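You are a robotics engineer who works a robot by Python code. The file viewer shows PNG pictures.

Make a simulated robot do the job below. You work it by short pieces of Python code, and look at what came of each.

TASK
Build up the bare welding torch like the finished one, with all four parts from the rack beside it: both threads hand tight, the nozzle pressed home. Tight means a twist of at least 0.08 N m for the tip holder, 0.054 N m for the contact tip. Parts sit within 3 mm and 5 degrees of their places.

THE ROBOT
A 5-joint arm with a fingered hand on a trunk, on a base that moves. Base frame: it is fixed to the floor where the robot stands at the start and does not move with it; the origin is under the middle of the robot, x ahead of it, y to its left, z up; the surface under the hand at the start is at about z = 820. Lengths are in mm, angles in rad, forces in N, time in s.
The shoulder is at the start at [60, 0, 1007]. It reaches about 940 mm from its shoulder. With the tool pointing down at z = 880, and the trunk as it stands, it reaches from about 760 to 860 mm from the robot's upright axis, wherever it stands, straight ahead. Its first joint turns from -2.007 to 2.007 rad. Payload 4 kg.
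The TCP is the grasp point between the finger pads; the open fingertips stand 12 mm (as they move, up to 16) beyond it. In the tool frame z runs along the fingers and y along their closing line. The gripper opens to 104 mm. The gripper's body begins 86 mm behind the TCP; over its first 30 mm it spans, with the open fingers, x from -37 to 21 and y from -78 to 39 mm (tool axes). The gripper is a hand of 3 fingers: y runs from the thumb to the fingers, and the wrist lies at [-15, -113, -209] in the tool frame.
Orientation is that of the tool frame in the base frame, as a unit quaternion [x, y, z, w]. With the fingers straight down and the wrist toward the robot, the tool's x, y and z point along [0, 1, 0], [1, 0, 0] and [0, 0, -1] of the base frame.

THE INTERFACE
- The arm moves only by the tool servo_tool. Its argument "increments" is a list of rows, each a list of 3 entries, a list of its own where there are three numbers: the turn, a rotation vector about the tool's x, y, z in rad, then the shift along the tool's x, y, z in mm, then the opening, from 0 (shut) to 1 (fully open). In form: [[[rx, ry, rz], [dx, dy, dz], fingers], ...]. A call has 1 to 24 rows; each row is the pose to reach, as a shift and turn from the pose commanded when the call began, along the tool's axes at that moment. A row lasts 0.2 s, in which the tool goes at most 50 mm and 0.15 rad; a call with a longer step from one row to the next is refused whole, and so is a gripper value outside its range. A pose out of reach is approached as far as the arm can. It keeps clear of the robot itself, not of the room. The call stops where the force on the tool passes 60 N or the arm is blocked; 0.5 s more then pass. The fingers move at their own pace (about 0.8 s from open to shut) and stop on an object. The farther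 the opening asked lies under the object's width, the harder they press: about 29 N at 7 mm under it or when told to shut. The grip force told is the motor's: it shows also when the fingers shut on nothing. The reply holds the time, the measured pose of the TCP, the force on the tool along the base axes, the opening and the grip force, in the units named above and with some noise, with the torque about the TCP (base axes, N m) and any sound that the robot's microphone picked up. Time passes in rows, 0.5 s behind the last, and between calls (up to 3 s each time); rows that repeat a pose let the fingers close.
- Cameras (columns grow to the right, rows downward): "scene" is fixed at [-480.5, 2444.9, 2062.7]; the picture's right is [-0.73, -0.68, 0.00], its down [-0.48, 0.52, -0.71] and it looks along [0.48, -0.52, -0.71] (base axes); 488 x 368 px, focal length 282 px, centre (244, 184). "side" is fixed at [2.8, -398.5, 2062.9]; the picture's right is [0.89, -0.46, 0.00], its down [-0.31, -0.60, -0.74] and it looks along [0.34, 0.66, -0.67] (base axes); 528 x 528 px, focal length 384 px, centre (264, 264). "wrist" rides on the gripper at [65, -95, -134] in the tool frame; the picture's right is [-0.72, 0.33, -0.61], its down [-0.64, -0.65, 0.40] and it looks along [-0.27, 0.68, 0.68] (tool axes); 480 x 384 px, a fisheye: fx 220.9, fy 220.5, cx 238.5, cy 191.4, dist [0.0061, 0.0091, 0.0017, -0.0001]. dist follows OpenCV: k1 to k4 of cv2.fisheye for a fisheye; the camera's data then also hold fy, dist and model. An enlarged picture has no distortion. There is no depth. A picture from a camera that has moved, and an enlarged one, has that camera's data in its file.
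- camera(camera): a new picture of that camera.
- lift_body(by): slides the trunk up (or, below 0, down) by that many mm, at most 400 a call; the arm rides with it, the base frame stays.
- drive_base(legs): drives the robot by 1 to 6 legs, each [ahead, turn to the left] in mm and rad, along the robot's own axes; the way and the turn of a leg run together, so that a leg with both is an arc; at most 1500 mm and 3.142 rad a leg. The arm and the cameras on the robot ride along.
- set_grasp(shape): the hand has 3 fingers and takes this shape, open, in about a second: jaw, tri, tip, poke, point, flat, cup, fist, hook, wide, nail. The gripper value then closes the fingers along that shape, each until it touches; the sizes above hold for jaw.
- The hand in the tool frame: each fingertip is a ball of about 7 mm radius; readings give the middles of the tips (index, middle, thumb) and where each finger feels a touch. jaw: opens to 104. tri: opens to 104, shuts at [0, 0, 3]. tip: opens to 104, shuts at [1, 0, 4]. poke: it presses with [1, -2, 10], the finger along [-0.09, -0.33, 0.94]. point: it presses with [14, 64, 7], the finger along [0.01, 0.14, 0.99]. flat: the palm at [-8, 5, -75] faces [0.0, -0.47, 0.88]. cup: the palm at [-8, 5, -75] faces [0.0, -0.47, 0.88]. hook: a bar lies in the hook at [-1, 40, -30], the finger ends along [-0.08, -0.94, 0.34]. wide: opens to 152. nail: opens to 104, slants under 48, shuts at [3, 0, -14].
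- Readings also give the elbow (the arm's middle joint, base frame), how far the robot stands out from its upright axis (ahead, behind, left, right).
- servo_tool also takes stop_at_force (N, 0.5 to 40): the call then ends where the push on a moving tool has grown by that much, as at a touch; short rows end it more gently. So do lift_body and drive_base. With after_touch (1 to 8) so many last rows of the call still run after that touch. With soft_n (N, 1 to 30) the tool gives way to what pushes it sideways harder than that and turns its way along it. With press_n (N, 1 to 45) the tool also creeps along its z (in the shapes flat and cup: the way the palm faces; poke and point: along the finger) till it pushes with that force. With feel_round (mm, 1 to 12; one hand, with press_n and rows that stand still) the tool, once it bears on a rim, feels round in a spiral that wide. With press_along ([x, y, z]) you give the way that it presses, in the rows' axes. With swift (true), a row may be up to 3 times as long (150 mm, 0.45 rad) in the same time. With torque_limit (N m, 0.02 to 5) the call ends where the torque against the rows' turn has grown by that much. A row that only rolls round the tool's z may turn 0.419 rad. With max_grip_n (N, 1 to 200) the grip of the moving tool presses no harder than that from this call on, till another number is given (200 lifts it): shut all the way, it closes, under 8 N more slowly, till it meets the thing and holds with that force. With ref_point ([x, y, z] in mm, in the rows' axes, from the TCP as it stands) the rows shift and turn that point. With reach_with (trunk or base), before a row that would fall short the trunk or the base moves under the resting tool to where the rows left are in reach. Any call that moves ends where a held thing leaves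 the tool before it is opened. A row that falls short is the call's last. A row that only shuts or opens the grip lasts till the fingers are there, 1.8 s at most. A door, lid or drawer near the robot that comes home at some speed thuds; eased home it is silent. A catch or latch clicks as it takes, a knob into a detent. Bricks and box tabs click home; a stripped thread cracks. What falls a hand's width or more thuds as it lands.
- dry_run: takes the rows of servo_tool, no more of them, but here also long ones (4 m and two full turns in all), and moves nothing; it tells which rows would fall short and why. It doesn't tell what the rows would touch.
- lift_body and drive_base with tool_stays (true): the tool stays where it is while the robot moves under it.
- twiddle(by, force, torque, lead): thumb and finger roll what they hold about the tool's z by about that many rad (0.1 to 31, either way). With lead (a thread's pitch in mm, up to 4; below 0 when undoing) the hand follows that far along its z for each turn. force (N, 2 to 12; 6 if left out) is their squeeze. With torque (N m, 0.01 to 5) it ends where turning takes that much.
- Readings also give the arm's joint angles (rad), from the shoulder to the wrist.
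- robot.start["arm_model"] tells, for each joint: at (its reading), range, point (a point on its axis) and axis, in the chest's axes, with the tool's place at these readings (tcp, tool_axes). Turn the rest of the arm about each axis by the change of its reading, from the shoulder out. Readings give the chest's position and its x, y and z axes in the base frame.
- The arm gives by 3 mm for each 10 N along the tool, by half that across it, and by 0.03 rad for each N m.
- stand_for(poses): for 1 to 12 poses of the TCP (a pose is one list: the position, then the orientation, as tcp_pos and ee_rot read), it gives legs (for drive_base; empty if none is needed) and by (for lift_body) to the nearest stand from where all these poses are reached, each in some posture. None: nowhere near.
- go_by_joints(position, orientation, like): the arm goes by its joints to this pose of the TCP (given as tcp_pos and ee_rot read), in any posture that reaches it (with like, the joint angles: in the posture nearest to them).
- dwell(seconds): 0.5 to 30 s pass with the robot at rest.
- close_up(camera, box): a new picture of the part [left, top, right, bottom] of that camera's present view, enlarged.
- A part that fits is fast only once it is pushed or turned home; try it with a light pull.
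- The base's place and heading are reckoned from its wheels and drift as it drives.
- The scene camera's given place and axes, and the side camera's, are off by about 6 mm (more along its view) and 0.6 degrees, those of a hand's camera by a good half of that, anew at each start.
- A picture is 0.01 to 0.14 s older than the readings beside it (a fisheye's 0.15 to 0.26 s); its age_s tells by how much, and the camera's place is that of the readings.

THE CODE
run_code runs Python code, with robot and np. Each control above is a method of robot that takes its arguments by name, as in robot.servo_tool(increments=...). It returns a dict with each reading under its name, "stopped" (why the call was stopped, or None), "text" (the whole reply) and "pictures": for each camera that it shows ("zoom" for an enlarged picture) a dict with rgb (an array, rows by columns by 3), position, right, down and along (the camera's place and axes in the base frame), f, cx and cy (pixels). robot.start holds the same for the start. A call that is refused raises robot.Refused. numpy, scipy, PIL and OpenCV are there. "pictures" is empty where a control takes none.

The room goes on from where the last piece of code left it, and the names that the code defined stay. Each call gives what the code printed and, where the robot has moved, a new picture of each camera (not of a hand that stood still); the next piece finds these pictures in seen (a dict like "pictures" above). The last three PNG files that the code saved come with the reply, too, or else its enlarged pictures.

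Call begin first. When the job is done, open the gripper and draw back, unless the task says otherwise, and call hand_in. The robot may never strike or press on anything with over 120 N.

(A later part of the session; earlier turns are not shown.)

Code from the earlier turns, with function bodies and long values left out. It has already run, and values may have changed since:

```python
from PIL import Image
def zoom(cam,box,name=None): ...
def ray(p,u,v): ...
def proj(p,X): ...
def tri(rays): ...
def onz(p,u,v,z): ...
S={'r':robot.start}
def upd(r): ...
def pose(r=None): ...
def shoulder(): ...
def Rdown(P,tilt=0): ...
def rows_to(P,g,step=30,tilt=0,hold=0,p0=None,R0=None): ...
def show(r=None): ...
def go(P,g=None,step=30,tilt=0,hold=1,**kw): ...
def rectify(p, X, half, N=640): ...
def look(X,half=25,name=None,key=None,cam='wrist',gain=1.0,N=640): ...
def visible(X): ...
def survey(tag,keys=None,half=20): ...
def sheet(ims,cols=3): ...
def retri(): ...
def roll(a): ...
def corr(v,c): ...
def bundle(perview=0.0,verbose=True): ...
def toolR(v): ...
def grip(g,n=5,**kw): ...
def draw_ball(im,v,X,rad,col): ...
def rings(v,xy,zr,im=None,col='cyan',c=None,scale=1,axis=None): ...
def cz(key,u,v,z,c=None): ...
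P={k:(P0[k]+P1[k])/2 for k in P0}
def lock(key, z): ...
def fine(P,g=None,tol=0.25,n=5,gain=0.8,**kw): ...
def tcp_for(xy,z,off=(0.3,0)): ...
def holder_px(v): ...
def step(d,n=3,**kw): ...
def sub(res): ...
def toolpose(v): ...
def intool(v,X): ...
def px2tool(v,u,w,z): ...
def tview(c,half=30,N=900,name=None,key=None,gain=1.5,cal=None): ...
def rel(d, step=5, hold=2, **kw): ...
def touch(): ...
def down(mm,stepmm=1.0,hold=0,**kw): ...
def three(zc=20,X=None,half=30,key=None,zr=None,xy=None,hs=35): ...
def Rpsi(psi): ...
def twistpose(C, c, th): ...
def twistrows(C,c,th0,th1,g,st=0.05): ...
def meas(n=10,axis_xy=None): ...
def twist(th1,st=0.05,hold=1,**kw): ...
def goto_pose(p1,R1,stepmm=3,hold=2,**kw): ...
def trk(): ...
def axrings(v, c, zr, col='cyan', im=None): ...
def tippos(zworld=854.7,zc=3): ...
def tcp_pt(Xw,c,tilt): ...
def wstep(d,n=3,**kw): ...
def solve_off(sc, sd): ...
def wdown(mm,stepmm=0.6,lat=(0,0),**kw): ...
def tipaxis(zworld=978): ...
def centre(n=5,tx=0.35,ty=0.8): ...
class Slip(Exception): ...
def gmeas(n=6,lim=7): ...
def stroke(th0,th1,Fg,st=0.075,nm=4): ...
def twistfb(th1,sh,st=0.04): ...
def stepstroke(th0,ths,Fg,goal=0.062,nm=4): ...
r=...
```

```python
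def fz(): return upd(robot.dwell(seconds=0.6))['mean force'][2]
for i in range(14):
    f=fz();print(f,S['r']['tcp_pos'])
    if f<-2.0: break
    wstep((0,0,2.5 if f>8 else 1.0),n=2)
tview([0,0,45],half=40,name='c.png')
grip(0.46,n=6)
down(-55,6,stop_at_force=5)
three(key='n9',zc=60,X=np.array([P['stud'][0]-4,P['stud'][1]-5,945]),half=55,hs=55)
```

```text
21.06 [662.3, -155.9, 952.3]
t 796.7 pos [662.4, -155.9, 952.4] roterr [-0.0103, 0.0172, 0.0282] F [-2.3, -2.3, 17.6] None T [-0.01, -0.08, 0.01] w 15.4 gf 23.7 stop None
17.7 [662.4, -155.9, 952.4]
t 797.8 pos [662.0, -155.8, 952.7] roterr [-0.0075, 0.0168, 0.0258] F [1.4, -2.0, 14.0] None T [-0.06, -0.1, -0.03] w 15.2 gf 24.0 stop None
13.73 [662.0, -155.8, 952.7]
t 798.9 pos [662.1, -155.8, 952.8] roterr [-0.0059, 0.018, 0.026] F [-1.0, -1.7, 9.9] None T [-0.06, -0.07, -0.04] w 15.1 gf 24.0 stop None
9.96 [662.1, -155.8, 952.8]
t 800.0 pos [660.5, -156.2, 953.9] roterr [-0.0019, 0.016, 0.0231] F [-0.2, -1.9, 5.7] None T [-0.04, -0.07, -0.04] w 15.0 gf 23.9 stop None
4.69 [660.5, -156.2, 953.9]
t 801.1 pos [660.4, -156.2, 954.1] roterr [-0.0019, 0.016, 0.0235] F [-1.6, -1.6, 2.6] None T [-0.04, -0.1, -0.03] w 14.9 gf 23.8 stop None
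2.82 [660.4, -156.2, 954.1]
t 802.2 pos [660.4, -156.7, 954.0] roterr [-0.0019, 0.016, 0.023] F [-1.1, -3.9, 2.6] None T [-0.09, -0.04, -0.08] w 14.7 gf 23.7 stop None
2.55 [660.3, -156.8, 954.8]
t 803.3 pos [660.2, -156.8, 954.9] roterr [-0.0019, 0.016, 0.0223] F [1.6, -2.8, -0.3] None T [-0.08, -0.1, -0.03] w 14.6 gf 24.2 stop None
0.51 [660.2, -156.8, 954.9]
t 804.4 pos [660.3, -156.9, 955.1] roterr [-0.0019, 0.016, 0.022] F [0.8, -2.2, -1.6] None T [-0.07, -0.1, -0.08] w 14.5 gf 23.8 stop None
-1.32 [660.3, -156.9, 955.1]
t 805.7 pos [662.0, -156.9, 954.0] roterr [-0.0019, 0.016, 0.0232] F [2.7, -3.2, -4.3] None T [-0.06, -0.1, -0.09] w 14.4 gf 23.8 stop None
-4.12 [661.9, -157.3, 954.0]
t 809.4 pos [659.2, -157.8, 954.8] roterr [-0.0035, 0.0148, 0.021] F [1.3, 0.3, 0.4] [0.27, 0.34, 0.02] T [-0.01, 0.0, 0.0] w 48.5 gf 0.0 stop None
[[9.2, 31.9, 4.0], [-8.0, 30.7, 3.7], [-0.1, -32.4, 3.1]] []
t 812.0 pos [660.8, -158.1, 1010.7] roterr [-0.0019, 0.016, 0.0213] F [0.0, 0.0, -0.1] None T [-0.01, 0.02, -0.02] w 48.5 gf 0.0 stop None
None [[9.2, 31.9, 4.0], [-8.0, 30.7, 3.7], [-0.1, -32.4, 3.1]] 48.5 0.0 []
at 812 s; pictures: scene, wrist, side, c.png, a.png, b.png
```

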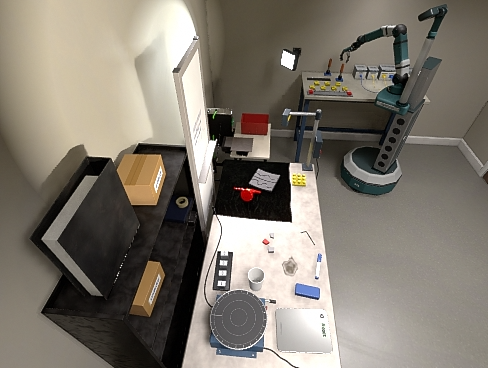

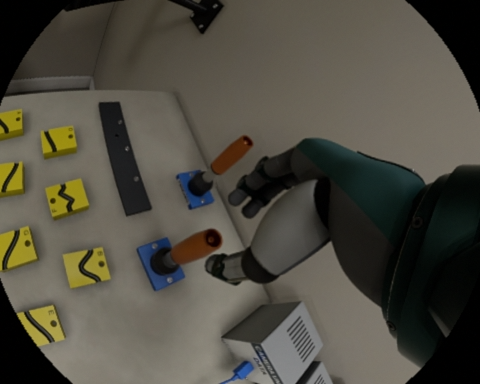

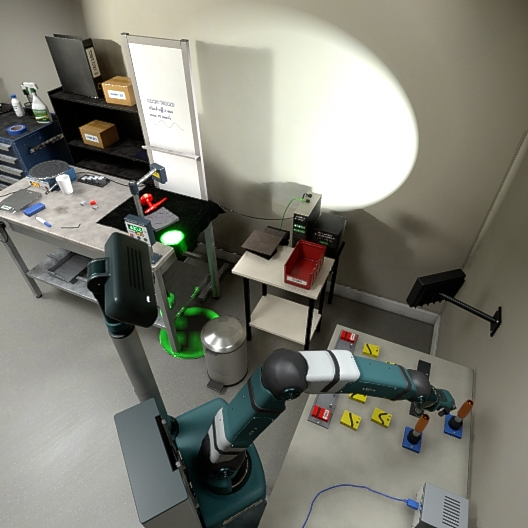

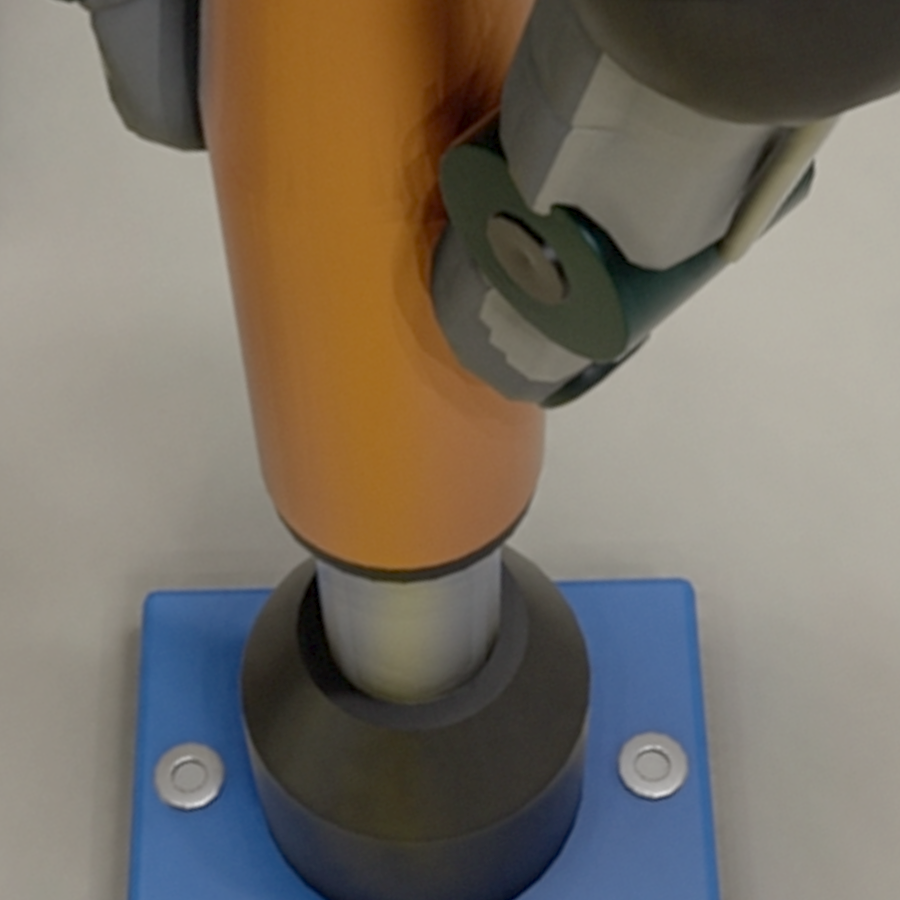

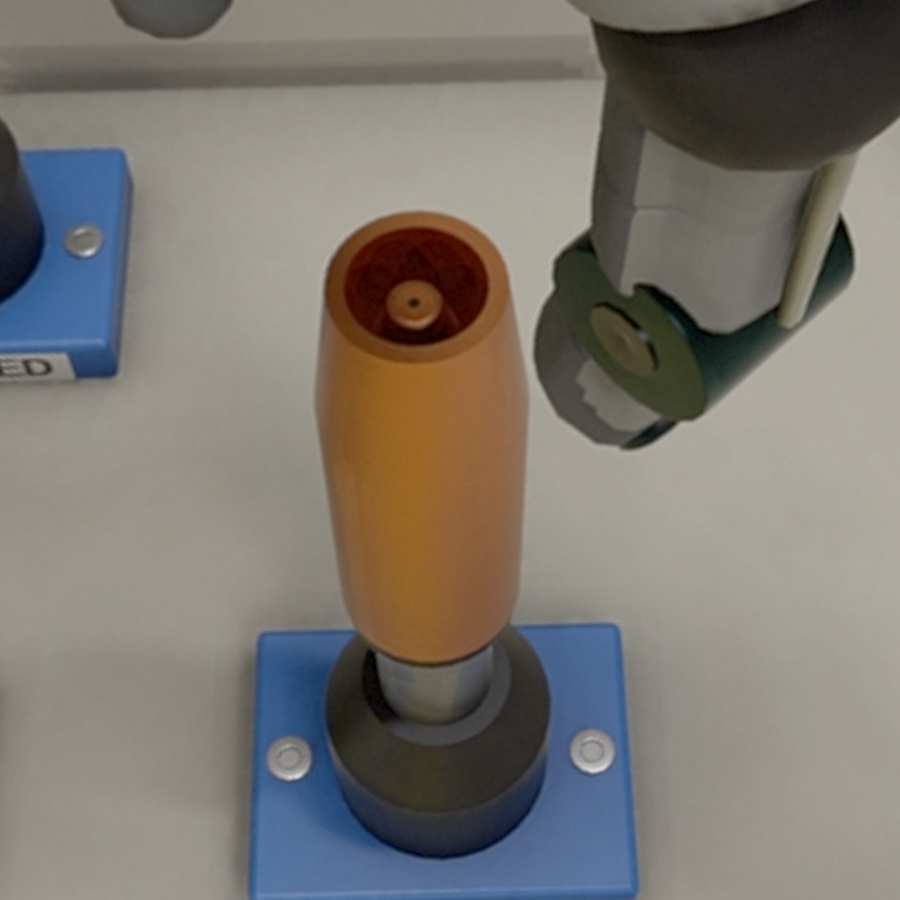

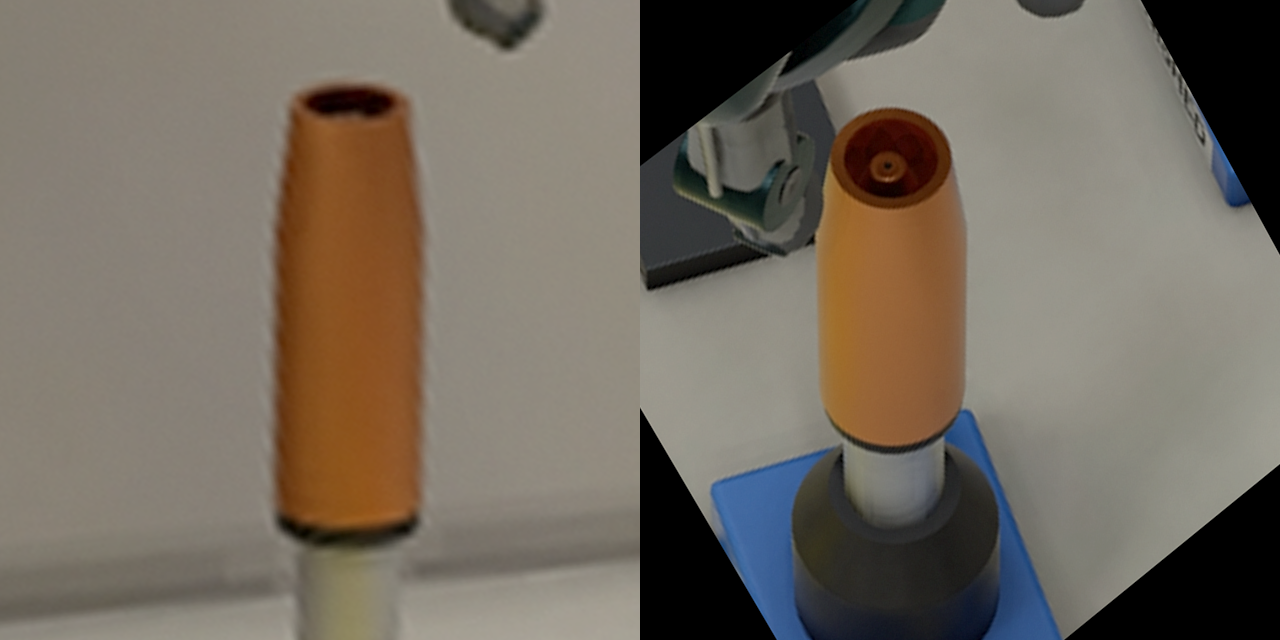

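```python
go((655,-140,1050),step=20);go((600,-60,1050),step=20);grip(1,n=6,max_grip_n=200)
upd(robot.dwell(seconds=2))
ims=[]
for xy in (P['stud'],P['fin']):
    X=np.array([xy[0]-4,xy[1]-5,925.])
    ims.append(Image.fromarray(look(X,75,cam='scene',gain=1.3)['rgb']))
for xy in (P['stud'],P['fin']):
    X=np.array([xy[0],xy[1],925.])
    ims.append(Image.fromarray(look(X,75,cam='side',gain=1.3)['rgb']))
sheet(ims,2).save('a.png')
zoom('scene',[298,48,362,100],'b.png')
```

```text
t 813.0 pos [653.4, -140.0, 1050.9] roterr [0.0048, 0.0036, 0.0019] F [-0.5, 0.0, -0.7] None T [-0.03, -0.03, 0.01] w 48.5 gf 0.0 stop None
t 814.6 pos [599.6, -57.9, 1049.6] roterr [0.0015, 0.0013, 0.0045] F [0.9, 0.4, 0.4] None T [0.0, 0.0, -0.01] w 48.5 gf 0.0 stop None
t 820.8 pos [599.7, -57.9, 1049.7] roterr [0.0015, 0.0013, 0.0045] F [-0.6, 1.1, -0.9] [-0.03, 0.05, -0.03] T [0.01, 0.0, -0.01] w 97.1 gf 0.0 stop None
[[9.3, 58.5, 2.5], [-8.4, 58.5, 4.2], [-0.2, -59.2, 1.5]] []
at 829 s; pictures: scene, wrist, side, a.png, b.png
```

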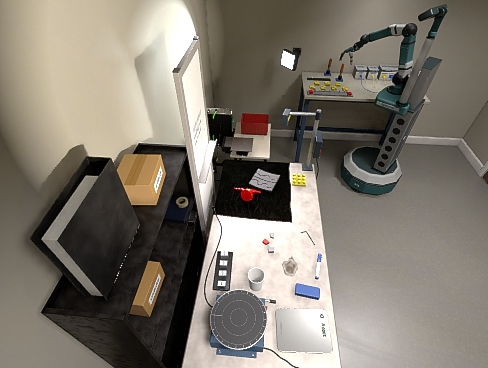

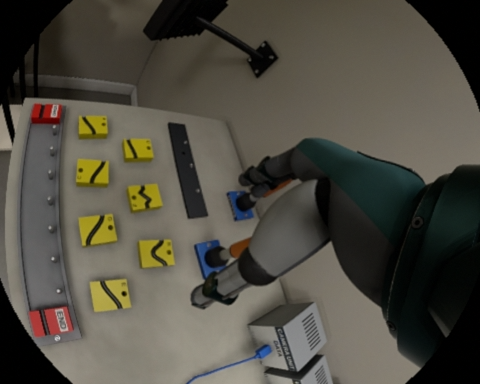

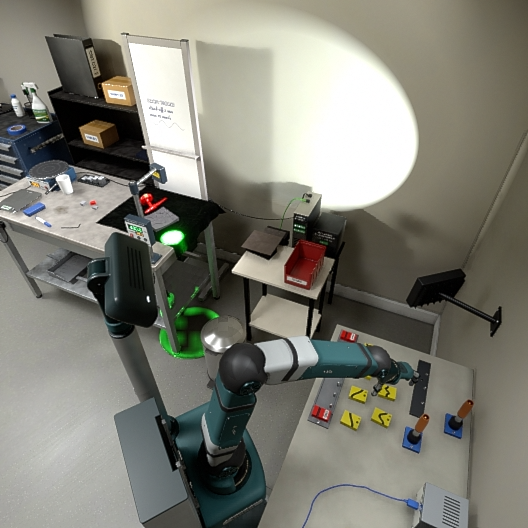

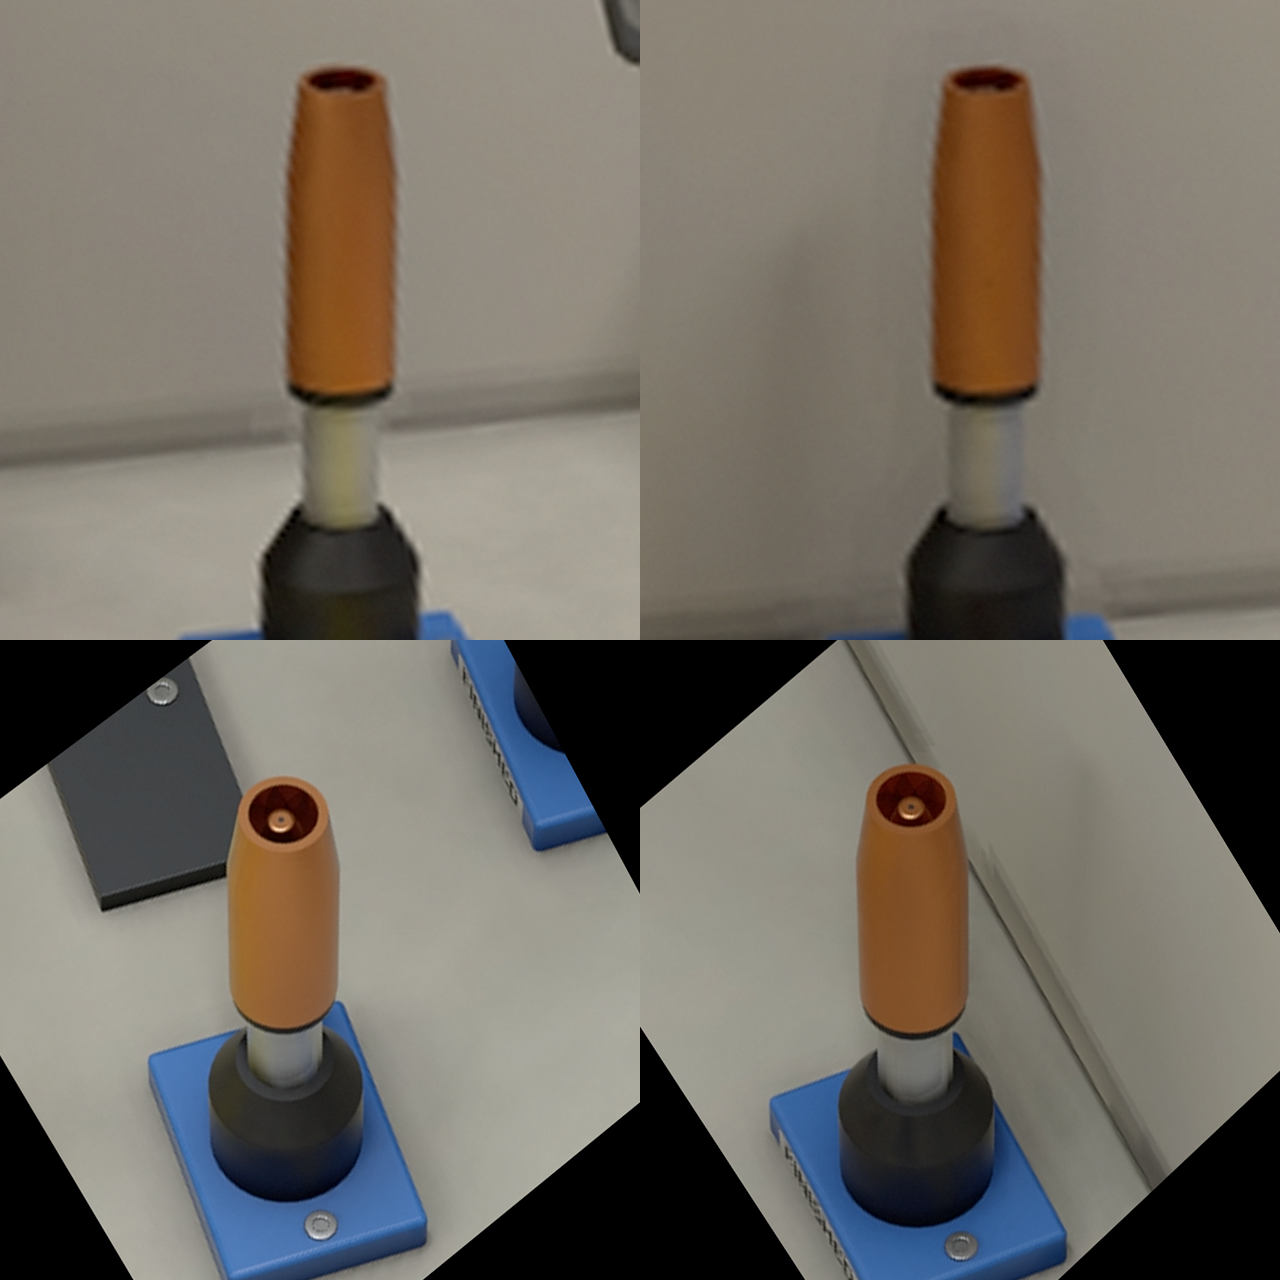

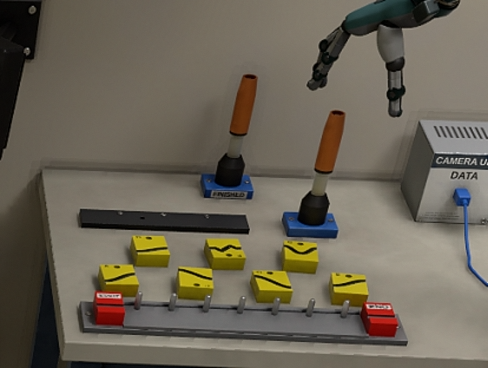

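Request:
hand_in()

```text
Handed in.
```

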